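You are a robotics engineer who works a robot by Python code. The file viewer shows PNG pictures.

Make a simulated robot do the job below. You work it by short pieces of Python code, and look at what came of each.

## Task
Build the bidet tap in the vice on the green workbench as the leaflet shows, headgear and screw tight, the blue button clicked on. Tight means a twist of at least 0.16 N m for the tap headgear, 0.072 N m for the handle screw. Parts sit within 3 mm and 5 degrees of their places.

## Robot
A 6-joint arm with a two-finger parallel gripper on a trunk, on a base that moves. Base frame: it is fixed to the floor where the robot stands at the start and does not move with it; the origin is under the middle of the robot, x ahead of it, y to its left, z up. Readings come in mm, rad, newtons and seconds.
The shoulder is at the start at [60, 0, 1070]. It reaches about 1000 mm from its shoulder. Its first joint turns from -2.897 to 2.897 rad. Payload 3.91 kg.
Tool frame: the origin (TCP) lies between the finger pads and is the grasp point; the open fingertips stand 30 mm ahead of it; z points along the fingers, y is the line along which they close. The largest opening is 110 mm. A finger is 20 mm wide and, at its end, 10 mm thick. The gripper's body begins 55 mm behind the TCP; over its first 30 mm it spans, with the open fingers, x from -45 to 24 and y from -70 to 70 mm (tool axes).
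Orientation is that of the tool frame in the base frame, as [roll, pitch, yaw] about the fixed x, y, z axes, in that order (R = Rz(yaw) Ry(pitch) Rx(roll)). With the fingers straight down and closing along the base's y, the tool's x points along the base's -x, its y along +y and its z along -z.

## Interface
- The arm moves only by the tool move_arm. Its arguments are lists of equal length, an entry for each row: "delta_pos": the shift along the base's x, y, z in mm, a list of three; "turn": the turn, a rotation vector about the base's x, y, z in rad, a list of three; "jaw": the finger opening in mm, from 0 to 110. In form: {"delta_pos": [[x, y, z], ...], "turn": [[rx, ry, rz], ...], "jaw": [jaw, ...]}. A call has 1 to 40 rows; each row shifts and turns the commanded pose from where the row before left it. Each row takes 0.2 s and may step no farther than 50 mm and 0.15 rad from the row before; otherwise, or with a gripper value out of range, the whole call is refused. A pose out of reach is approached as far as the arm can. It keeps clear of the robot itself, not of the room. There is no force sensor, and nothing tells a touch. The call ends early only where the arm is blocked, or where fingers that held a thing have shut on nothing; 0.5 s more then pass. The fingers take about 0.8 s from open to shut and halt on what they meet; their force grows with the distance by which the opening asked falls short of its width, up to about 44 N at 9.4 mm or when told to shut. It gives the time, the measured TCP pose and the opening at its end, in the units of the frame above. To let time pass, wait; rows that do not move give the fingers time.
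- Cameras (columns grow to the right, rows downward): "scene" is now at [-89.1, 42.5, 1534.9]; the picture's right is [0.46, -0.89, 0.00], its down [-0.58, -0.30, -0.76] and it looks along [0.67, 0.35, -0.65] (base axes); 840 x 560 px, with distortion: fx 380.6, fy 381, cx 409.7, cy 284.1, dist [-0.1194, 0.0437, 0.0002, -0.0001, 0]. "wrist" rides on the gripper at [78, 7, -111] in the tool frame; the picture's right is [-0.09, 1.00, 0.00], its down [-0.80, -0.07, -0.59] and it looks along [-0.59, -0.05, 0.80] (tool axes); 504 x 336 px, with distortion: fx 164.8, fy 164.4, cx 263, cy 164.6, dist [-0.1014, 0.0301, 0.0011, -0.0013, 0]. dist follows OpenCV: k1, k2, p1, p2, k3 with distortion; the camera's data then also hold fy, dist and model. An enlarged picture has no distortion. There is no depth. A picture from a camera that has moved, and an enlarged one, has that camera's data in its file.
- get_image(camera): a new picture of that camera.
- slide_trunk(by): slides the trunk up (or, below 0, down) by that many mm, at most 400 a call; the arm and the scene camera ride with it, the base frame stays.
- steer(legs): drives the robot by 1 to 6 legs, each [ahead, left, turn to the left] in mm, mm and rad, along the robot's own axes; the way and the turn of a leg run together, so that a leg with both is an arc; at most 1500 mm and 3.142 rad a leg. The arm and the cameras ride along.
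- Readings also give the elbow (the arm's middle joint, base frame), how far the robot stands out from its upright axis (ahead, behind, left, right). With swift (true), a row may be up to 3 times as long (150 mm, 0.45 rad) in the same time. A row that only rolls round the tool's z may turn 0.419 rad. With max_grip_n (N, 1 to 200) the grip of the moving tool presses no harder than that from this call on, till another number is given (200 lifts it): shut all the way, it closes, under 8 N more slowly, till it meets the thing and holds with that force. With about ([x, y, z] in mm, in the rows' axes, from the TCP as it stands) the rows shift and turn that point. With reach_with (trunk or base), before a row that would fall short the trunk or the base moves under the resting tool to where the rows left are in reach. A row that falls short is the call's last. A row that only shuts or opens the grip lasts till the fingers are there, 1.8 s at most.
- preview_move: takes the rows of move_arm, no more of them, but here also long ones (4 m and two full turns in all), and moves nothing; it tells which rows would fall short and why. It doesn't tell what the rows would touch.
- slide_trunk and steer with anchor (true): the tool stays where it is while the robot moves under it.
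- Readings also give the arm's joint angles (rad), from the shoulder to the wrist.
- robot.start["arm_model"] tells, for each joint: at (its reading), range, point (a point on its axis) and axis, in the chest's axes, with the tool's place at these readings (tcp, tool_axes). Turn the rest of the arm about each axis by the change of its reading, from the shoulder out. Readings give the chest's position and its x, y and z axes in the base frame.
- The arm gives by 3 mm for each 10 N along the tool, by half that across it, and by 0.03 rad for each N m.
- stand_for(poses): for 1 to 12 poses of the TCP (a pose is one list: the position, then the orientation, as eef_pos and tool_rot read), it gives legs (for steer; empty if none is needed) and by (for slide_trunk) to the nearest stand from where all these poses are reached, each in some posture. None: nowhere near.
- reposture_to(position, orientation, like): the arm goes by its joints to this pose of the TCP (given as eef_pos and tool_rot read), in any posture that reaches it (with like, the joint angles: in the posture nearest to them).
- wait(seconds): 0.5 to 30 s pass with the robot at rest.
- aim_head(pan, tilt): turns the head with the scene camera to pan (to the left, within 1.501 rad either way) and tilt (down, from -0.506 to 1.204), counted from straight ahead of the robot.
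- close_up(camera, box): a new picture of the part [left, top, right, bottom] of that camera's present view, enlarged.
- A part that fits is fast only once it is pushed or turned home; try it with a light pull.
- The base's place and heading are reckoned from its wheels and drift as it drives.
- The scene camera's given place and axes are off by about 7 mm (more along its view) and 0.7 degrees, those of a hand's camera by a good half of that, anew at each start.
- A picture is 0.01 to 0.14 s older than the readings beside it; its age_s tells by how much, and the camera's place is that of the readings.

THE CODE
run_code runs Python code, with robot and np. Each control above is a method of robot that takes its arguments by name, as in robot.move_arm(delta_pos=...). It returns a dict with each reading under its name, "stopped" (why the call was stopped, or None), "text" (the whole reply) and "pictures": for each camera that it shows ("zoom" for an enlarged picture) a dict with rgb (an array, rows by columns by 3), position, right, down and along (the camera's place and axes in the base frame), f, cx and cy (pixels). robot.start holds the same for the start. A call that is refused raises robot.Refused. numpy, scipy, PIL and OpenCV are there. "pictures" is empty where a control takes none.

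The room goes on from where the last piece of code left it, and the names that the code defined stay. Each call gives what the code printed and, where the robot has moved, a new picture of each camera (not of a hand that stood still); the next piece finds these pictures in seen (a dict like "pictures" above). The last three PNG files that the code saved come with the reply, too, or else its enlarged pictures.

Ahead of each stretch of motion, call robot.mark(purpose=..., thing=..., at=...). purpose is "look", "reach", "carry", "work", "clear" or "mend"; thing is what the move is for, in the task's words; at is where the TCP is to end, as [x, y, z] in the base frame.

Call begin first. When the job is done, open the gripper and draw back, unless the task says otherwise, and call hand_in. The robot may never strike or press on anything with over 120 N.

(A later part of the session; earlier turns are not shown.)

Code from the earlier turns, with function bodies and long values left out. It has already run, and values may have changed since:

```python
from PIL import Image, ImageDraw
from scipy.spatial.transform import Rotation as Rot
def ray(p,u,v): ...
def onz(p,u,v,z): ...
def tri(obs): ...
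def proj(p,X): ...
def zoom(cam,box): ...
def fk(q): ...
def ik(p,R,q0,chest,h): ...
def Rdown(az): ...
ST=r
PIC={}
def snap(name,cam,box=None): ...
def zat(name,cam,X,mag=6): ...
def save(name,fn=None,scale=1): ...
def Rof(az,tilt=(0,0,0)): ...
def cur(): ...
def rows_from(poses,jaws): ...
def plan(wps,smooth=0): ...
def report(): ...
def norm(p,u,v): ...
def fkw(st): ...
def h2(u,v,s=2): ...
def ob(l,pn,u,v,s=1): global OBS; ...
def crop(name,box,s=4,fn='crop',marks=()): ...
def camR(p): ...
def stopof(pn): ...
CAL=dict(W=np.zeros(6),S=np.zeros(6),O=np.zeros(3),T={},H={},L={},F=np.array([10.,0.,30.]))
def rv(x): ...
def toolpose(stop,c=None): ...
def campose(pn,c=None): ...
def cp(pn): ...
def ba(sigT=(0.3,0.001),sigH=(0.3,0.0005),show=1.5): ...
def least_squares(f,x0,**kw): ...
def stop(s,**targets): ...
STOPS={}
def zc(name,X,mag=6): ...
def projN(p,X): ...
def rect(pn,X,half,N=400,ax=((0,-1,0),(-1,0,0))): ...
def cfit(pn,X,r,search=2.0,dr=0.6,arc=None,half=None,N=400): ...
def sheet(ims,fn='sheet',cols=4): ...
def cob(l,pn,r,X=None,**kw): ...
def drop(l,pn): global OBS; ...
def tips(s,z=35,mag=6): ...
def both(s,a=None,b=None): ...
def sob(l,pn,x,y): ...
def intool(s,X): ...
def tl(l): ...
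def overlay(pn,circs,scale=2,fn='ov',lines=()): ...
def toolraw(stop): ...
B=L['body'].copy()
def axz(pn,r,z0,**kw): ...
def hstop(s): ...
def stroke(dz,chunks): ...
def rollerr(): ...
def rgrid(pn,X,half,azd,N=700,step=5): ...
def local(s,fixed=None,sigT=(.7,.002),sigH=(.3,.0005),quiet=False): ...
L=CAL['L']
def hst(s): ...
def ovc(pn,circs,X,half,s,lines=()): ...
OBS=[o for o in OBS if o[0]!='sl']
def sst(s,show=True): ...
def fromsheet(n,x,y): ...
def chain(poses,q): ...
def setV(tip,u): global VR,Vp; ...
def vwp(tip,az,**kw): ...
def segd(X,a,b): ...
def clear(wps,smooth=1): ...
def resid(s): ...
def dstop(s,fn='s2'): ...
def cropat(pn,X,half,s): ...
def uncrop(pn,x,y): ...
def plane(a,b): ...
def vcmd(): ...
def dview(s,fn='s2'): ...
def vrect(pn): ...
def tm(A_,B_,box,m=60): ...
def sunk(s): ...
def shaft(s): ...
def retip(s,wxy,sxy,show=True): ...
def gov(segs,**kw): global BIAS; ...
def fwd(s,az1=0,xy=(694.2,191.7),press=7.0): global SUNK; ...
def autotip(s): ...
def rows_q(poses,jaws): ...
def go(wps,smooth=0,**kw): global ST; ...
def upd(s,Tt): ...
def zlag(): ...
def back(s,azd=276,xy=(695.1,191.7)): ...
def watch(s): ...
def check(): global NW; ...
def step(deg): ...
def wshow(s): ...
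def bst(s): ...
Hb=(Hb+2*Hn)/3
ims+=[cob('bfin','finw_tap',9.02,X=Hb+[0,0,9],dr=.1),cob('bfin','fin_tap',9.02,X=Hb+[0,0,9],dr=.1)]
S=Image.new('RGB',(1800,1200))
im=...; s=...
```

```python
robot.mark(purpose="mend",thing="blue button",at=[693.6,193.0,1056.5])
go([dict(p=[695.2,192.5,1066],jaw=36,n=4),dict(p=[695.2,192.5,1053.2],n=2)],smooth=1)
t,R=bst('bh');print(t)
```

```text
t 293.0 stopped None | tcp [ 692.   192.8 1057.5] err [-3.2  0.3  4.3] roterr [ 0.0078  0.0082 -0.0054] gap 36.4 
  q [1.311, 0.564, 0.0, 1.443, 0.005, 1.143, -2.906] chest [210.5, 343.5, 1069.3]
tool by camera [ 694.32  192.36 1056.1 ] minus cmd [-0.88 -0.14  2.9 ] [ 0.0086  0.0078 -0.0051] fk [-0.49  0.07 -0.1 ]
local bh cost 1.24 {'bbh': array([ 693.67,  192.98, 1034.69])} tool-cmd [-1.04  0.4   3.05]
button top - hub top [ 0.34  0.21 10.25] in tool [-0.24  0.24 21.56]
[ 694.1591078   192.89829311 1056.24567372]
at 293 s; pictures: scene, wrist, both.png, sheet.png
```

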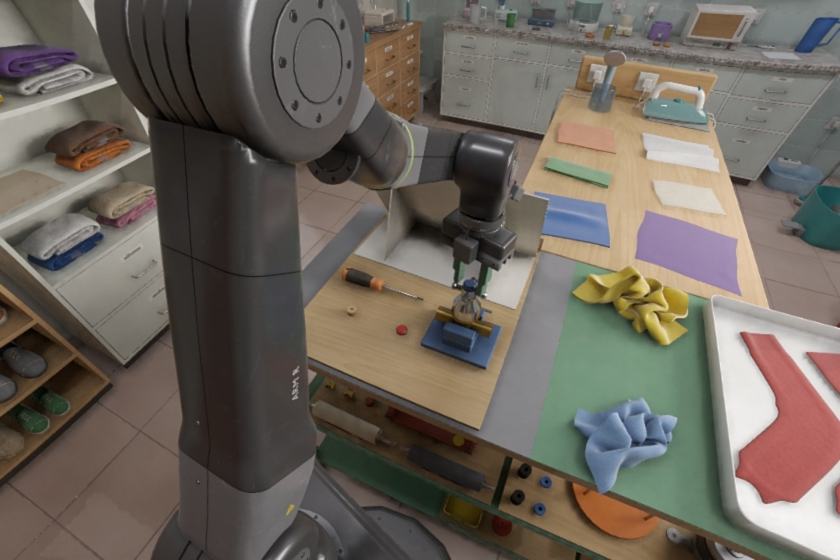

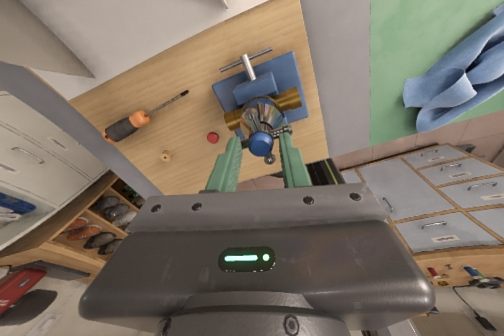

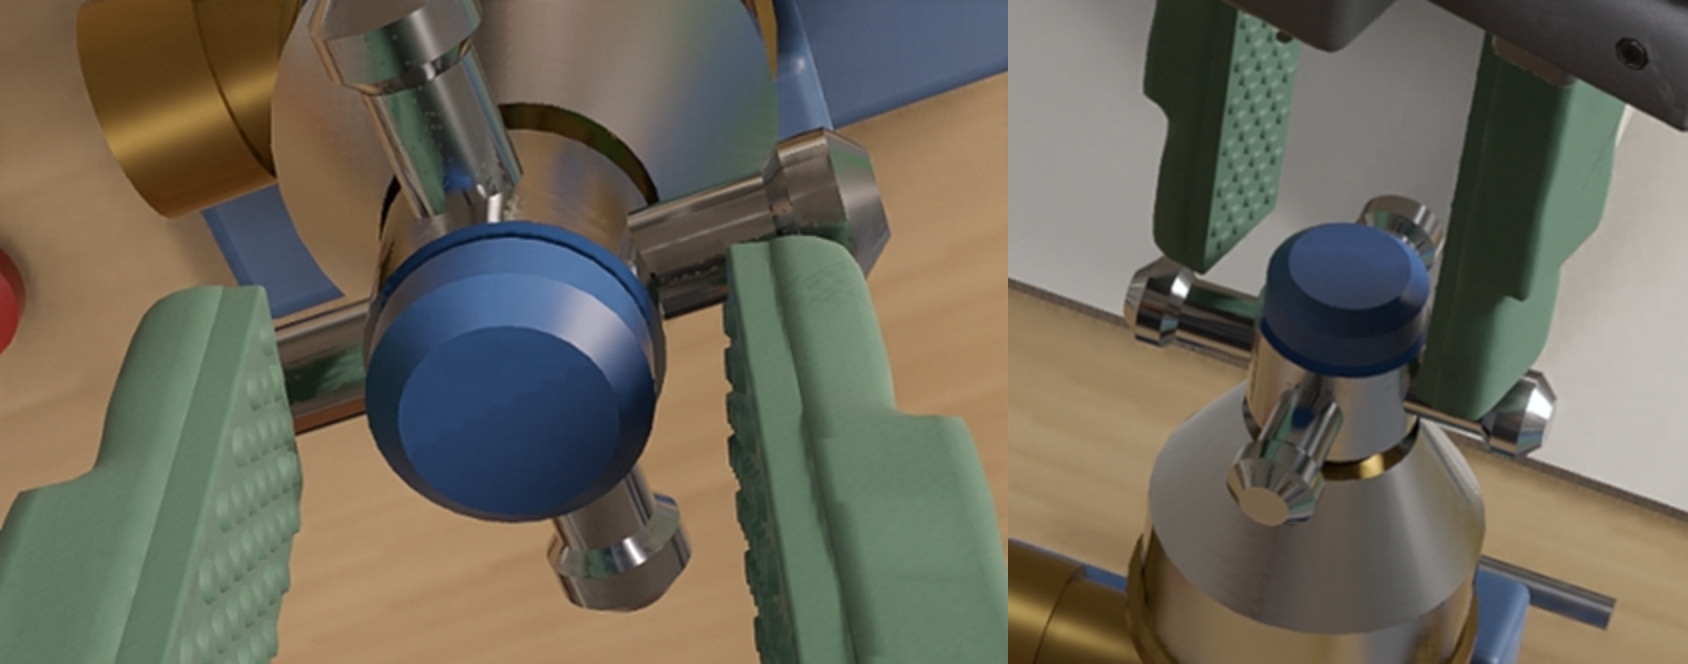

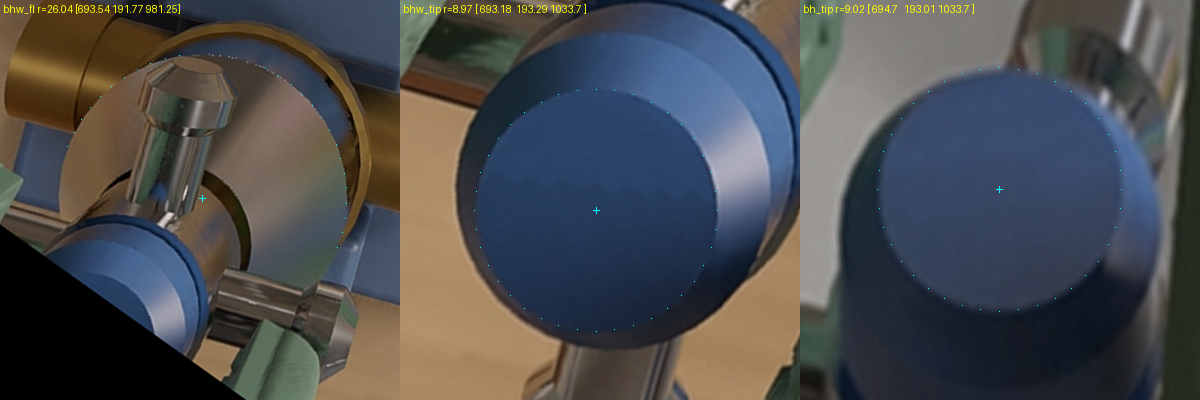

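```python
robot.mark(purpose="mend",thing="blue button",at=[693.8,192.8,1072])
go(dict(p=[695.2,192.5,1053.8],jaw=0,n=1),max_grip_n=30)
print(ST['finger_gap'])
if ST['finger_gap']>23.6: robot.wait(seconds=0.5)
t,R=bst('bi')
```

```text
t 294.2 stopped None | tcp [ 693.8  193.3 1057.6] err [-1.4  0.8  3.8] roterr [ 0.0058 -0.0011 -0.0054] gap 23.0 
  q [1.311, 0.557, 0.0, 1.45, 0.005, 1.134, -2.906] chest [210.5, 343.5, 1069.3]
23.0
tool by camera [ 693.14  192.38 1057.58] minus cmd [-2.06 -0.12  3.78] [ 0.0048  0.001  -0.0043] fk [-0.17  0.29 -0.29]
local bi cost 1.71 {'bbi': array([ 693.07,  193.36, 1035.43])} tool-cmd [-1.79  0.45  3.96]
button top - hub top [-0.27  0.59 10.99] in tool [-0.46 -0.1  22.33]
at 294 s; pictures: scene, wrist, both.png, sheet.png
```

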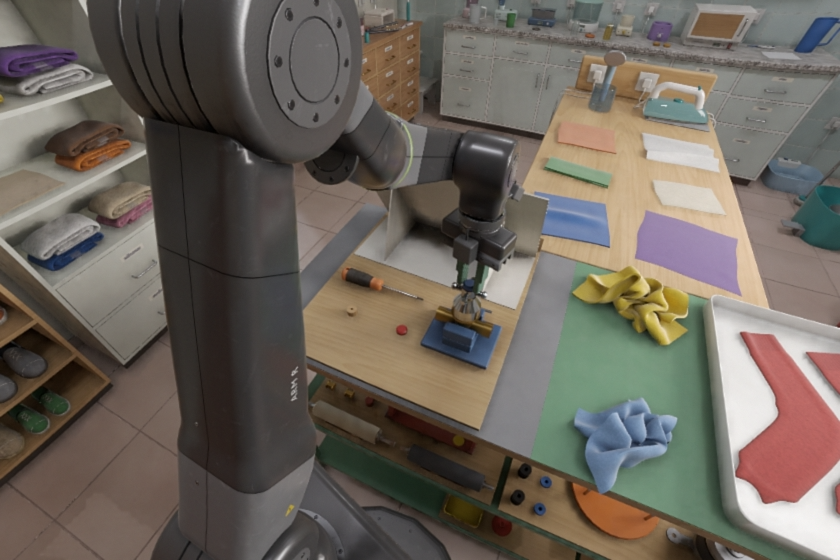

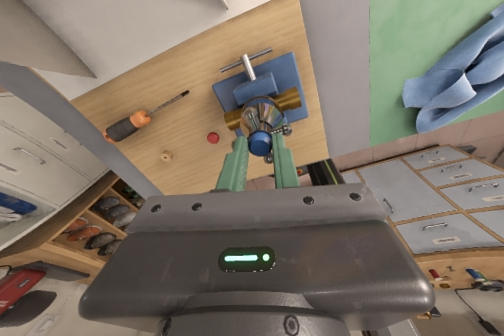

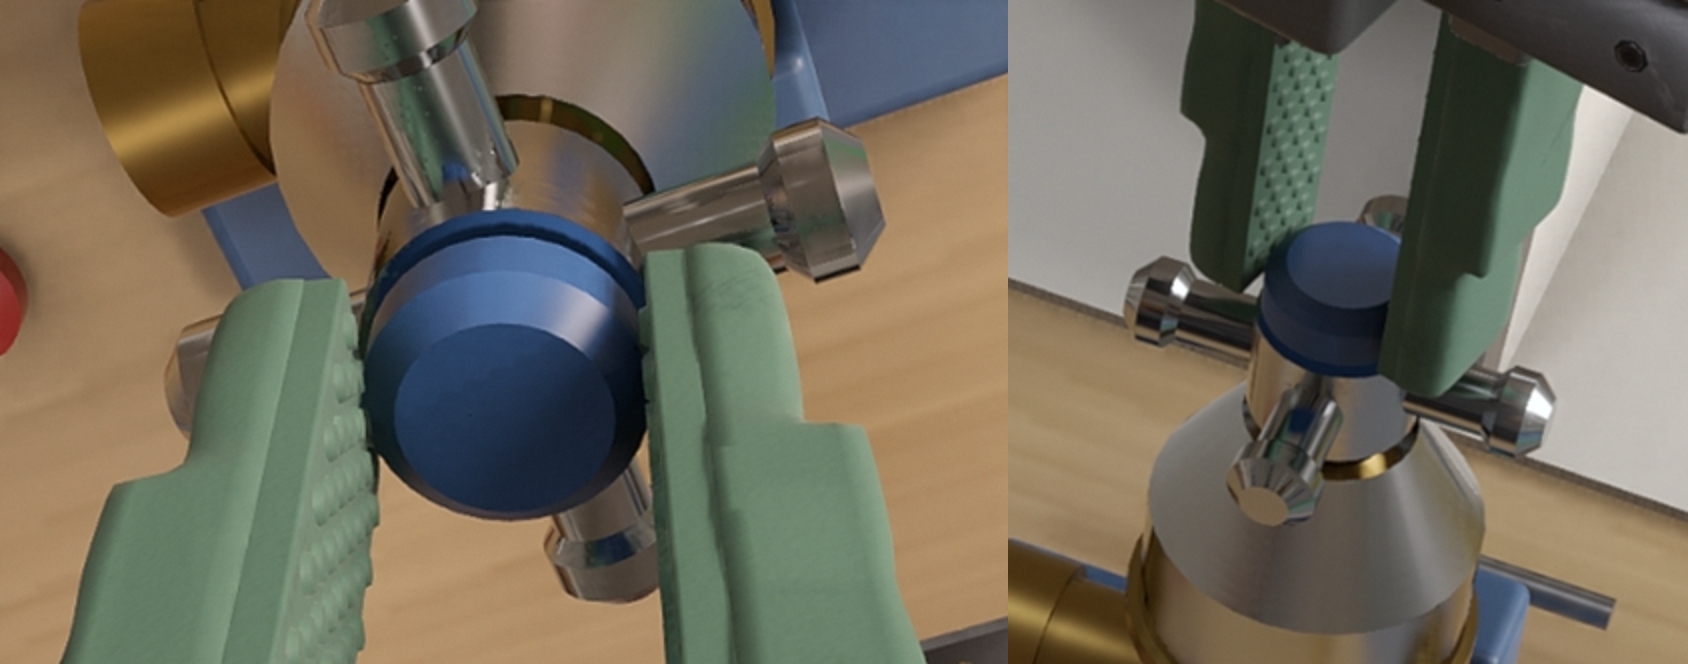

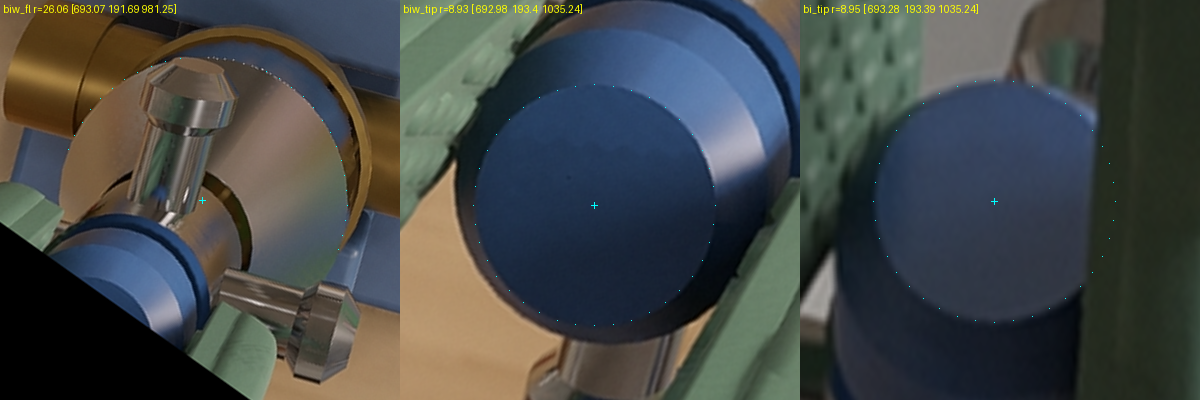

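```python
go(dict(p=[695.3,192.1,1069],n=3))
t,R=bst('bj')
```

```text
t 295.3 stopped None | tcp [ 693.   192.8 1072.3] err [-2.3  0.7  3.3] roterr [ 0.0058 -0.0011 -0.0054] gap 22.9 
  q [1.312, 0.541, 0.0, 1.431, 0.005, 1.171, -2.906] chest [210.4, 343.5, 1069.3]
tool by camera [ 693.74  192.9  1072.36] minus cmd [-1.56  0.8   3.36] [ 0.0052  0.0004 -0.007 ] fk [-1.01 -0.69 -1.32]
local bj cost 1.08 {'bbj': array([ 693.12,  193.36, 1049.64])} tool-cmd [-1.76  0.82  3.11]
button top - hub top [-0.22  0.59 25.19] in tool [-0.54 -0.1  22.47]
at 295 s; pictures: scene, wrist, both.png, sheet.png
```

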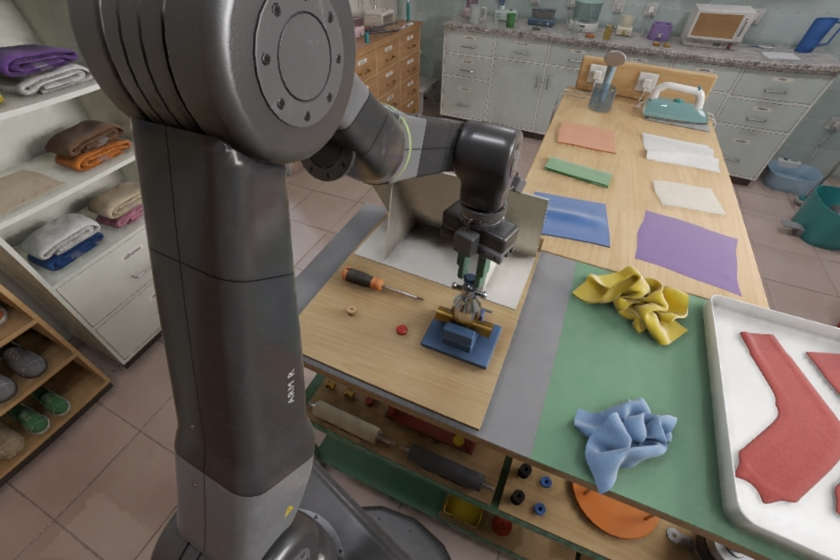

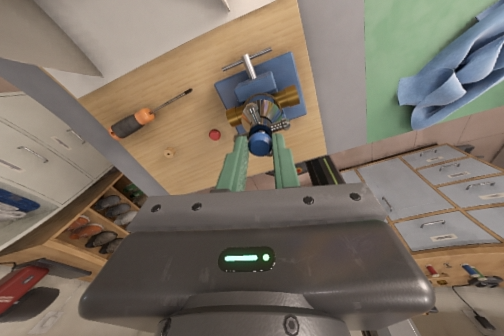

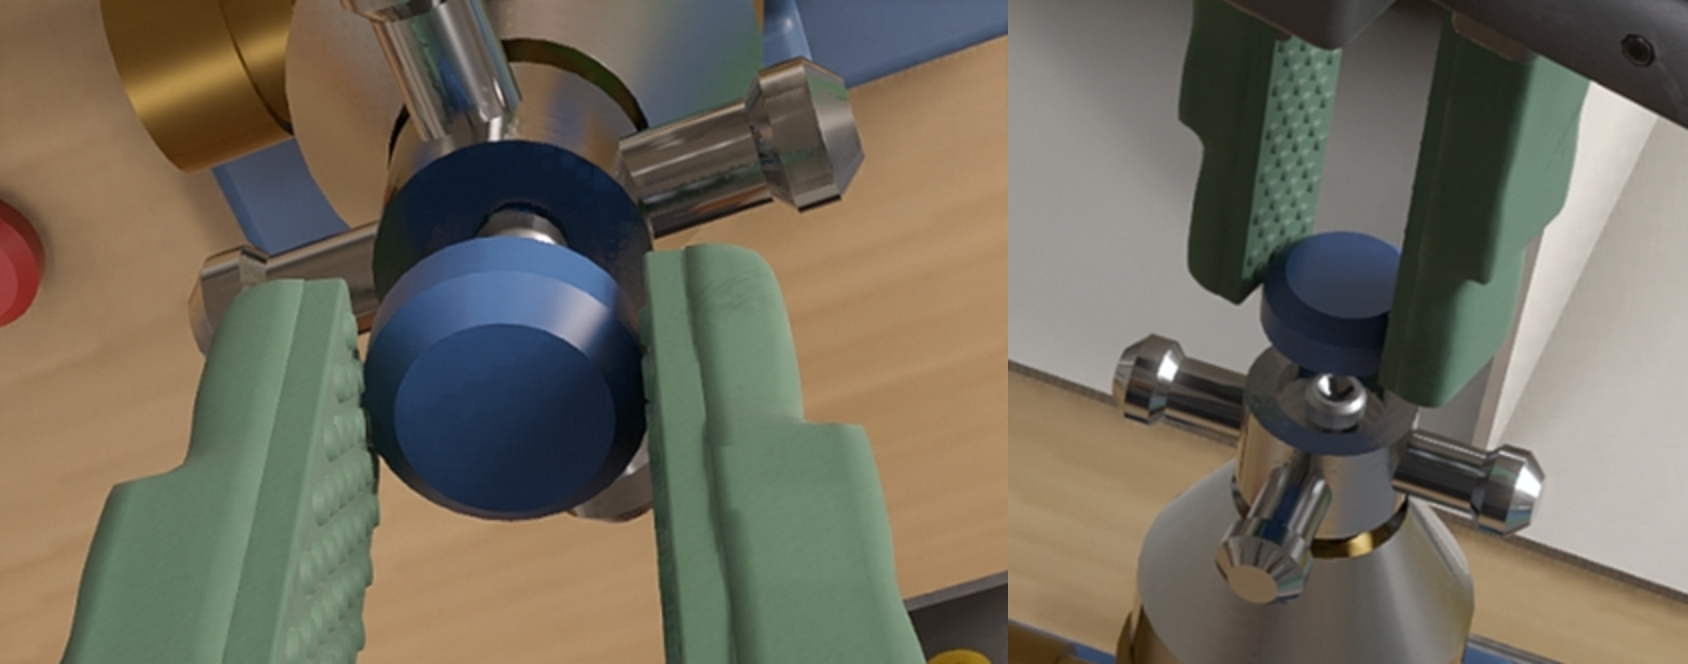

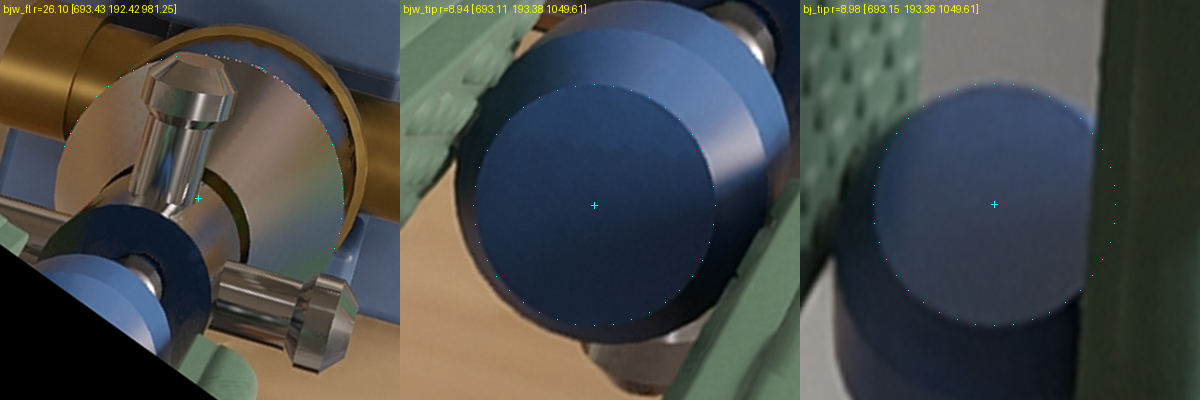

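```python
robot.mark(purpose="mend",thing="blue button",at=[693.8,192.6,1055.9])
go([dict(p=[695.3,191.9,1055.5],n=3),dict(p=[695.3,191.9,1045.0],n=5)])
t,R=bst('bk')
```

```text
t 297.0 stopped None | tcp [ 693.9  191.2 1054.5] err [-1.4 -0.7  9.5] roterr [ 0.004  -0.0023 -0.0044] gap 22.9 
  q [1.312, 0.564, 0.0, 1.45, 0.005, 1.126, -2.908] chest [210.0, 344.3, 1069.2]
tool by camera [ 693.93  191.19 1056.13] minus cmd [-1.37 -0.71 11.13] [ 0.0026 -0.003  -0.0051] fk [-0.16  1.38 -1.71]
local bk cost 2.89 {'bbk': array([ 693.27,  192.98, 1033.63])} tool-cmd [-1.6   0.58 11.34]
button top - hub top [-0.06  0.2   9.19] in tool [-0.66 -0.13 22.71]
at 297 s; pictures: scene, wrist, both.png, sheet.png
```

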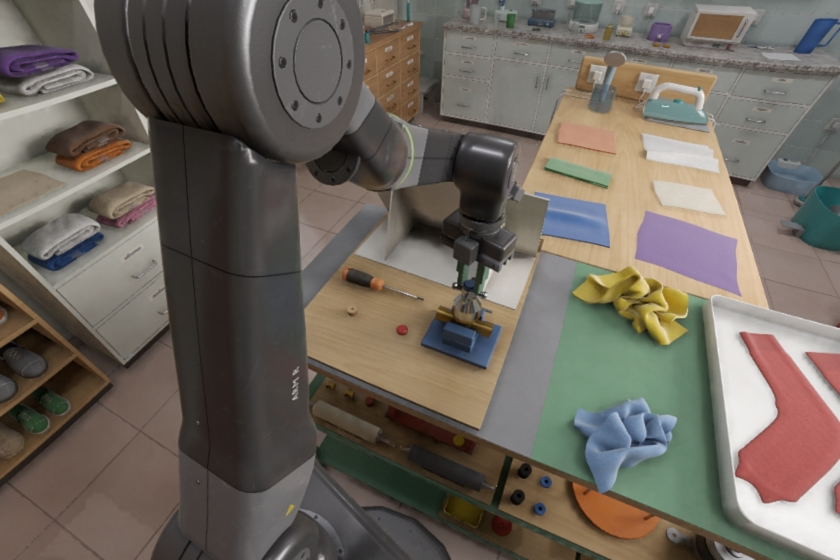

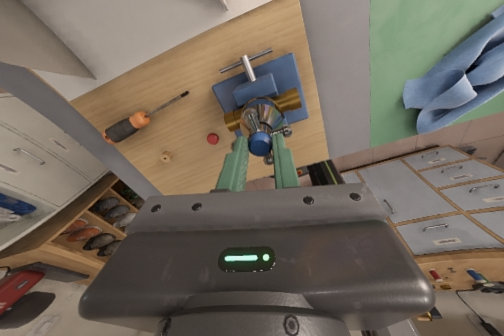

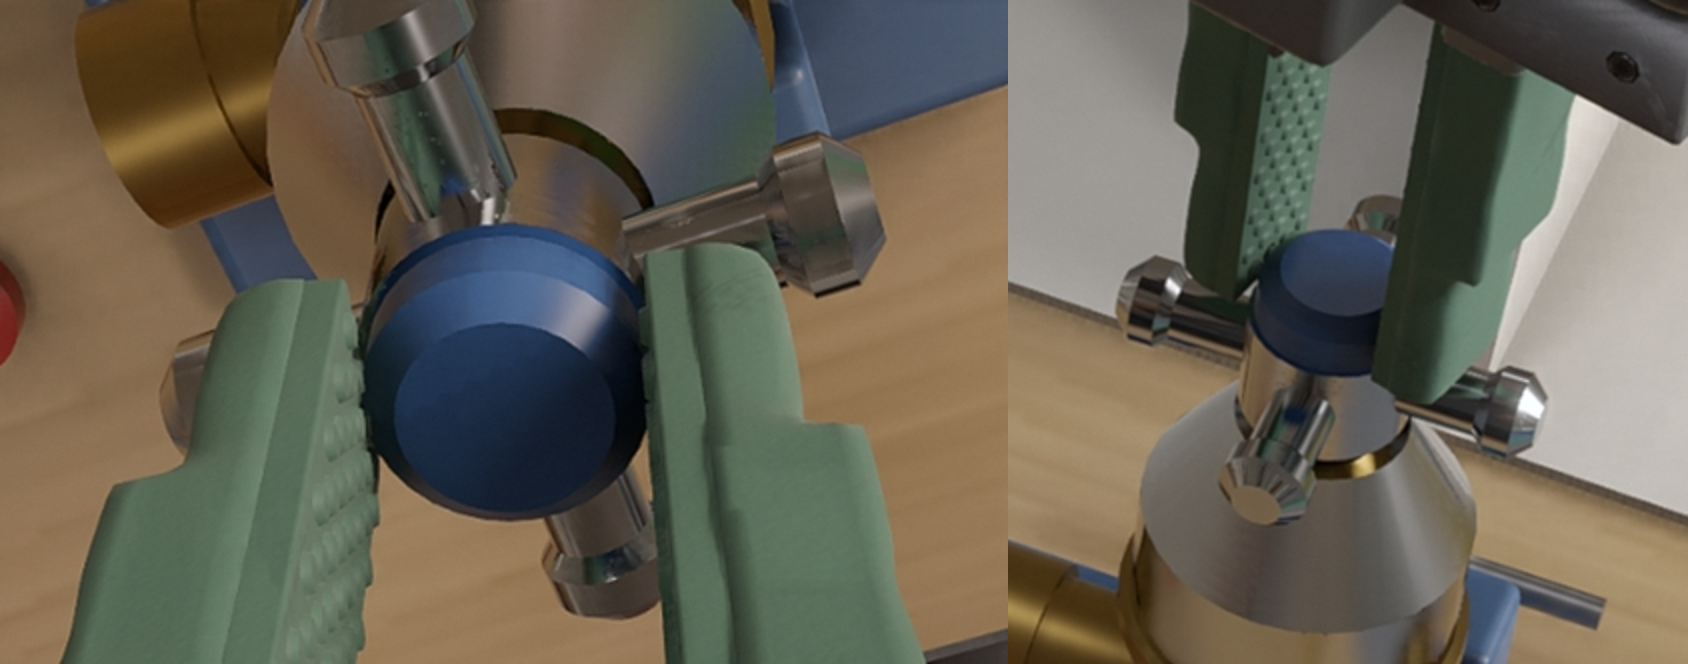

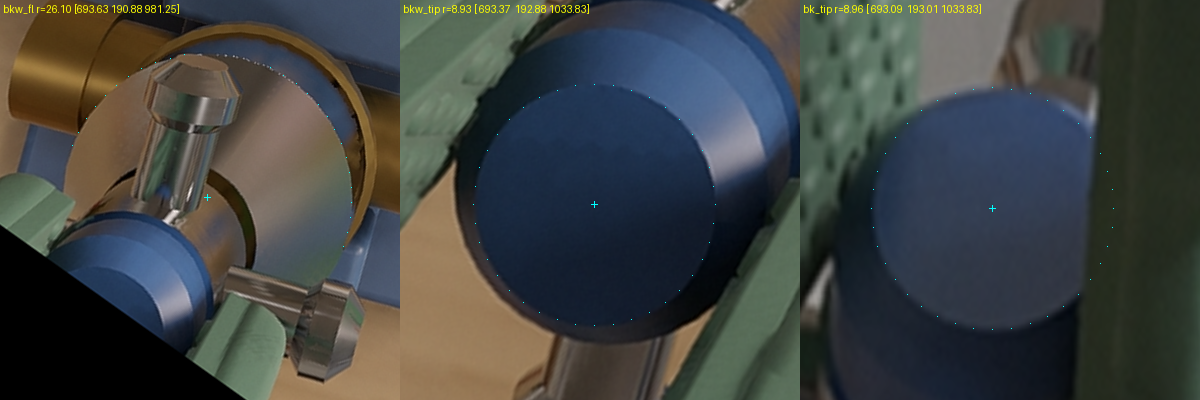

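```python
robot.mark(purpose="work",thing="blue button",at=[693.8,192.6,1056])
go(dict(p=[695.3,191.9,1053.3],n=5))
t,R=bst('bl')
```

```text
t 298.2 stopped None | tcp [ 694.   191.2 1054.6] err [-1.3 -0.7  1.3] roterr [ 0.0041 -0.0001 -0.0044] gap 22.9 
  q [1.312, 0.56, 0.0, 1.452, 0.005, 1.129, -2.906] chest [211.4, 343.8, 1069.8]
tool by camera [ 693.12  192.55 1056.86] minus cmd [-2.18  0.65  3.56] [ 0.0046  0.0009 -0.0058] fk [ 0.73 -0.12 -1.12]
local bl cost 2.43 {'bbl': array([ 693.24,  192.99, 1033.77])} tool-cmd [-1.62  0.62  3.1 ]
button top - hub top [-0.1   0.21  9.33] in tool [-0.6  -0.12 22.62]
at 298 s; pictures: scene, wrist, both.png, sheet.png
```

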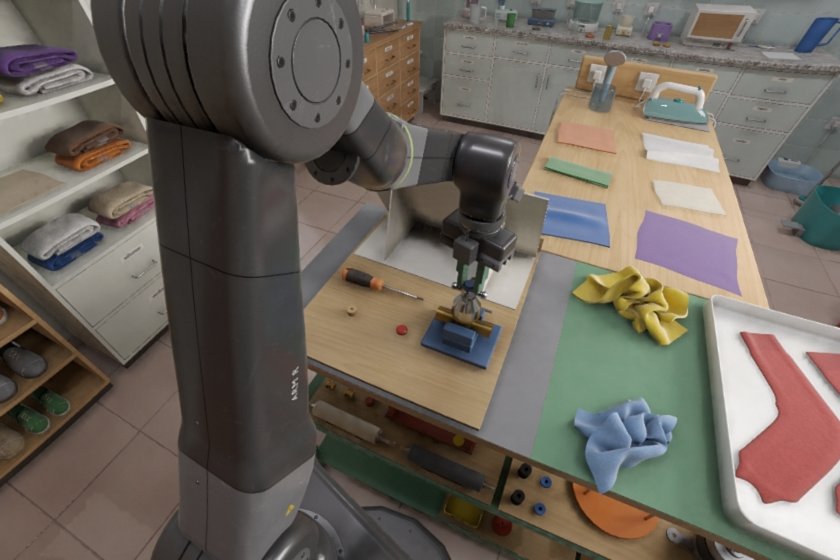

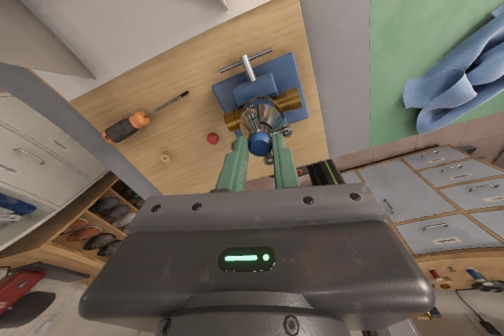

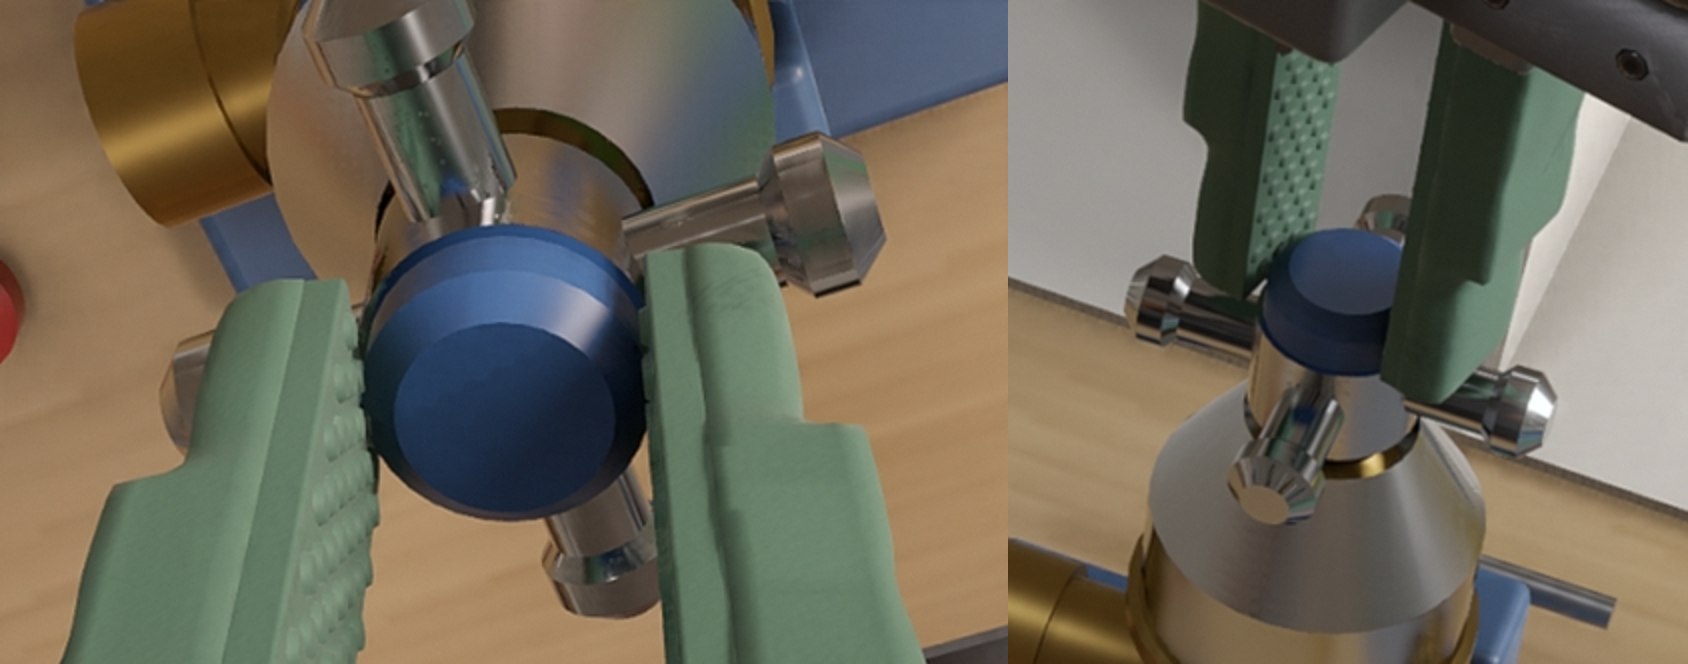

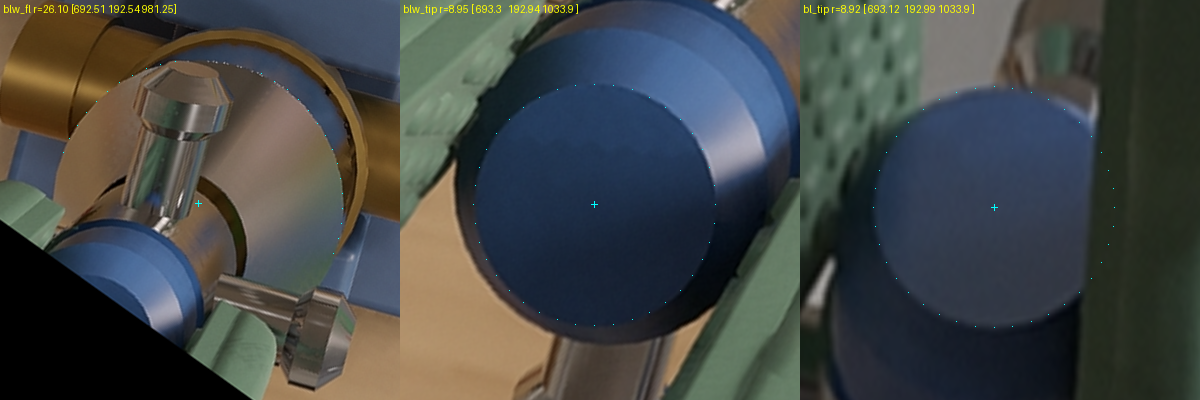

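```python
robot.mark(purpose="clear",thing="blue button",at=[693.8,192.6,1180])
go([dict(p=[695.3,191.9,1052.0],n=2),dict(jaw=38,n=1)])
t,R=bst('bm')
```

```text
t 299.1 stopped None | tcp [ 693.5  191.4 1054.1] err [-1.8 -0.5  2.1] roterr [ 0.0036 -0.0009 -0.0044] gap 37.9 
  q [1.311, 0.56, 0.0, 1.454, 0.005, 1.127, -2.906] chest [211.3, 343.8, 1070.0]
tool by camera [ 692.63  192.73 1056.36] minus cmd [-2.67  0.83  4.36] [ 0.0044  0.0009 -0.0059] fk [ 0.94  0.3  -1.  ]
local bm cost 2.15 {'bbm': array([ 693.26,  193.02, 1033.79])} tool-cmd [-2.13  0.83  3.89]
button top - hub top [-0.07  0.24  9.34] in tool [-0.05 -0.24 22.1 ]
at 299 s; pictures: scene, wrist, both.png, sheet.png
```

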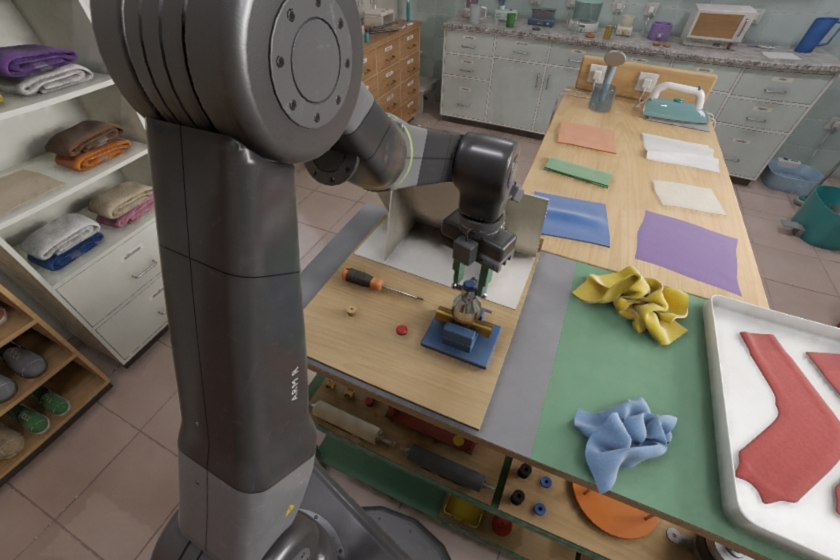

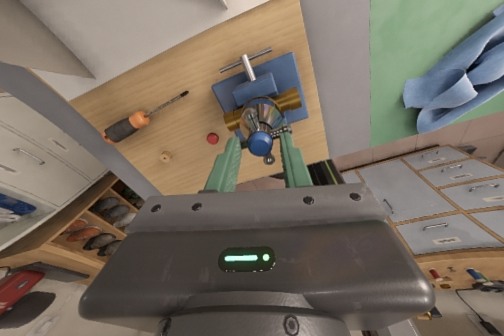

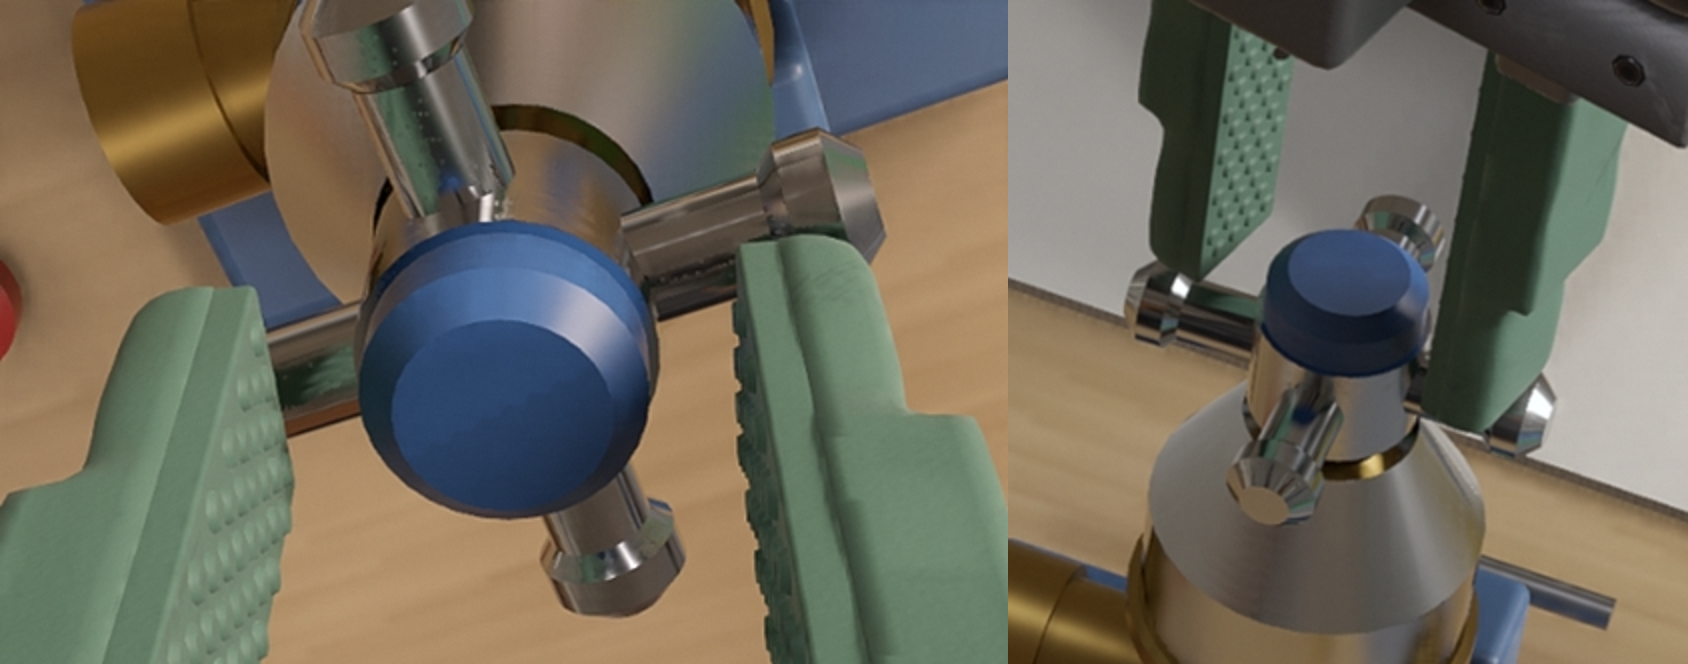

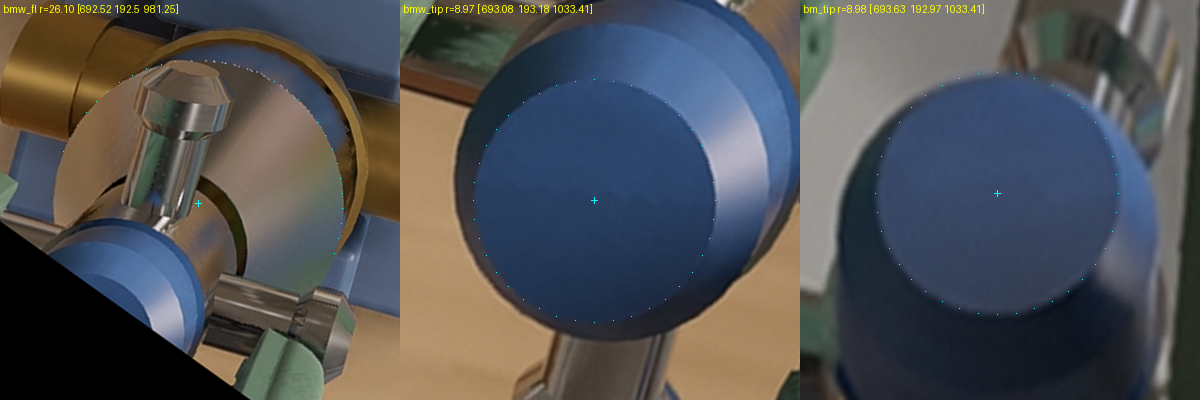

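```python
go(dict(p=[695.3,191.9,1178],jaw=60,n=5))
s='end';stop(s)
zc('end_tap',B+[0,0,35],6);zc('endw_tap',Hb,6)
zc(s+'w_red',L['red']);zc(s+'_red',L['red']);zc(s+'w_holder',L['holder'])
cob('red',s+'w_red',9.05,dr=.1,search=3);cob('holder',s+'w_holder',11,dr=.1,search=3);cob('red',s+'_red',9.05,dr=.1)
cob('sh','end_tap',26.05,dr=.05,arc=[(180,360)]);local(s,quiet=True)
cob('bend','endw_tap',9.02,X=Hb+[0,0,9],dr=.1);cob('bend','end_tap',9.02,X=Hb+[0,0,9],dr=.1)
local(s);print((L['bend']-Hb).round(2))
S=Image.new('RGB',(1500,650))
for i,pn in enumerate(['fin_tap','end_tap']):
    im=Image.fromarray(PIC[pn]['rgb']).crop((350,150,500,280)).resize((750,650),Image.BICUBIC);ImageDraw.Draw(im).text((3,3),['loose, before','now'][i],fill=(255,255,0));S.paste(im,(750*i,0))
S.save('seam.png')
Image.fromarray(PIC['end_tap']['rgb']).save('f1.png')
im=Image.fromarray(PIC['endw_tap']['rgb']);im.resize((im.width*2,im.height*2),Image.BICUBIC).save('f2.png')
```

```text
t 300.5 stopped None | tcp [ 694.2  191.9 1180.3] err [-1.1  0.   2.3] roterr [ 0.0041 -0.0001 -0.0044] gap 60.0 
  q [1.312, 0.443, 0.0, 1.248, 0.005, 1.452, -2.904] chest [211.1, 343.9, 1070.0]
tool by camera [ 694.38  191.26 1182.55] minus cmd [-0.92 -0.64  4.55] [ 0.0039  0.0011 -0.0055] fk [-0.66  1.23 -1.34]
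local end cost 1.72 {'bend': array([ 693.85,  192.95, 1033.24])} tool-cmd [-0.95  0.48  3.71]
[0.51 0.17 8.79]
at 301 s; pictures: scene, wrist, seam.png, f1.png, f2.png
```

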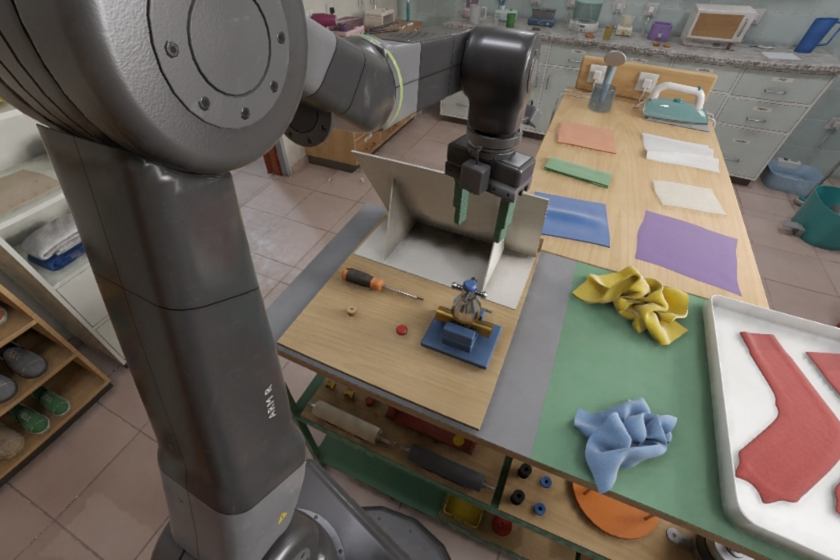

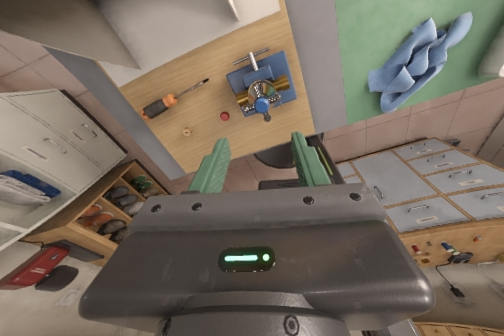

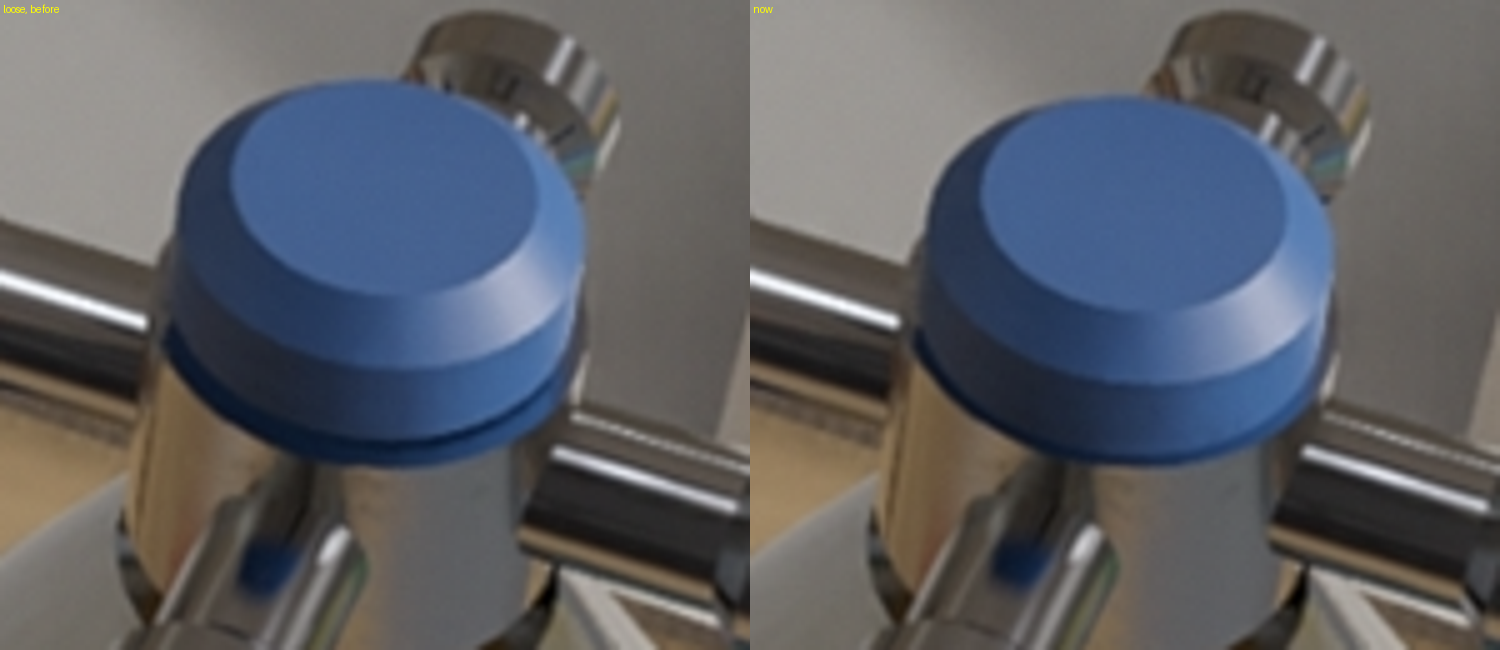

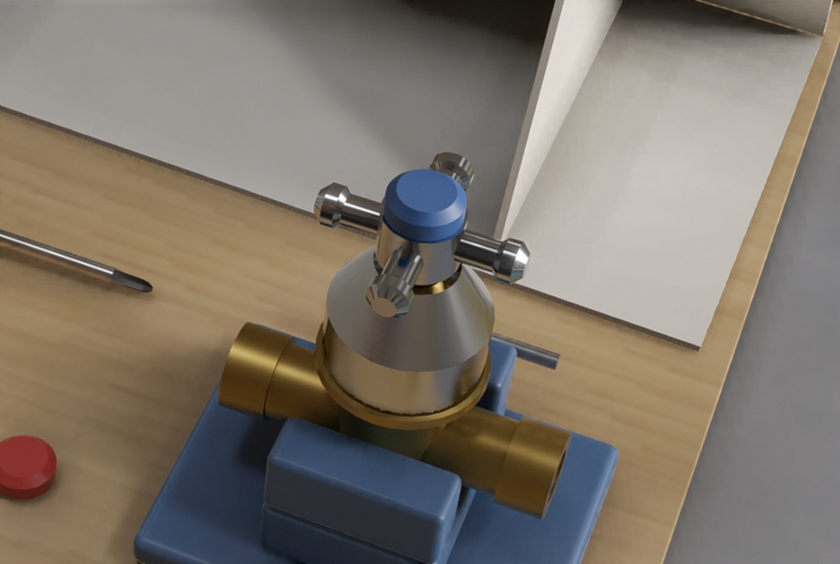

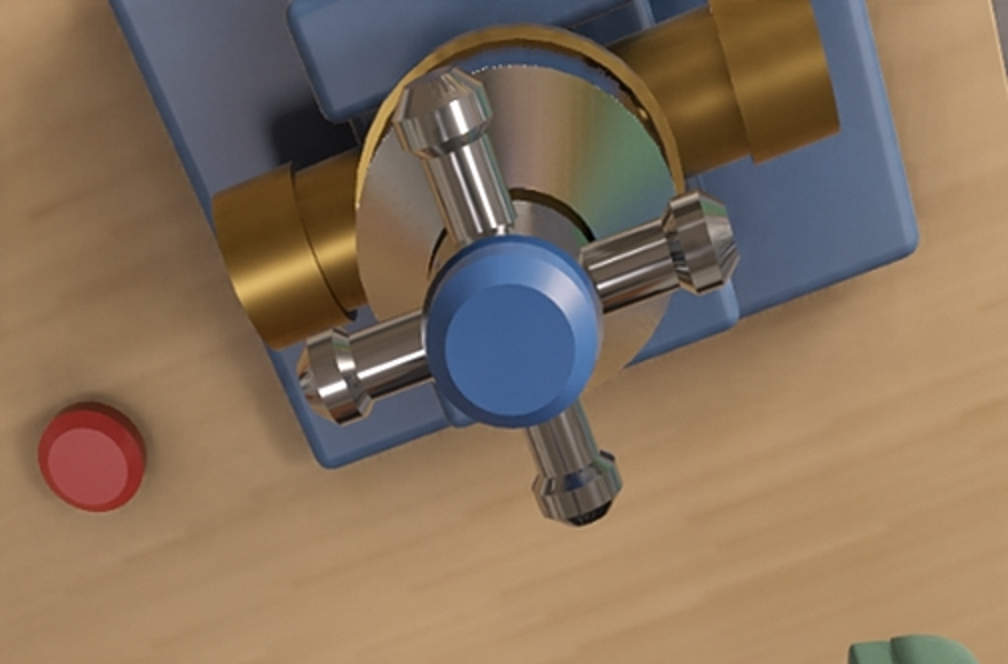

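Request:
hand_in()

```text
Handed in.
```

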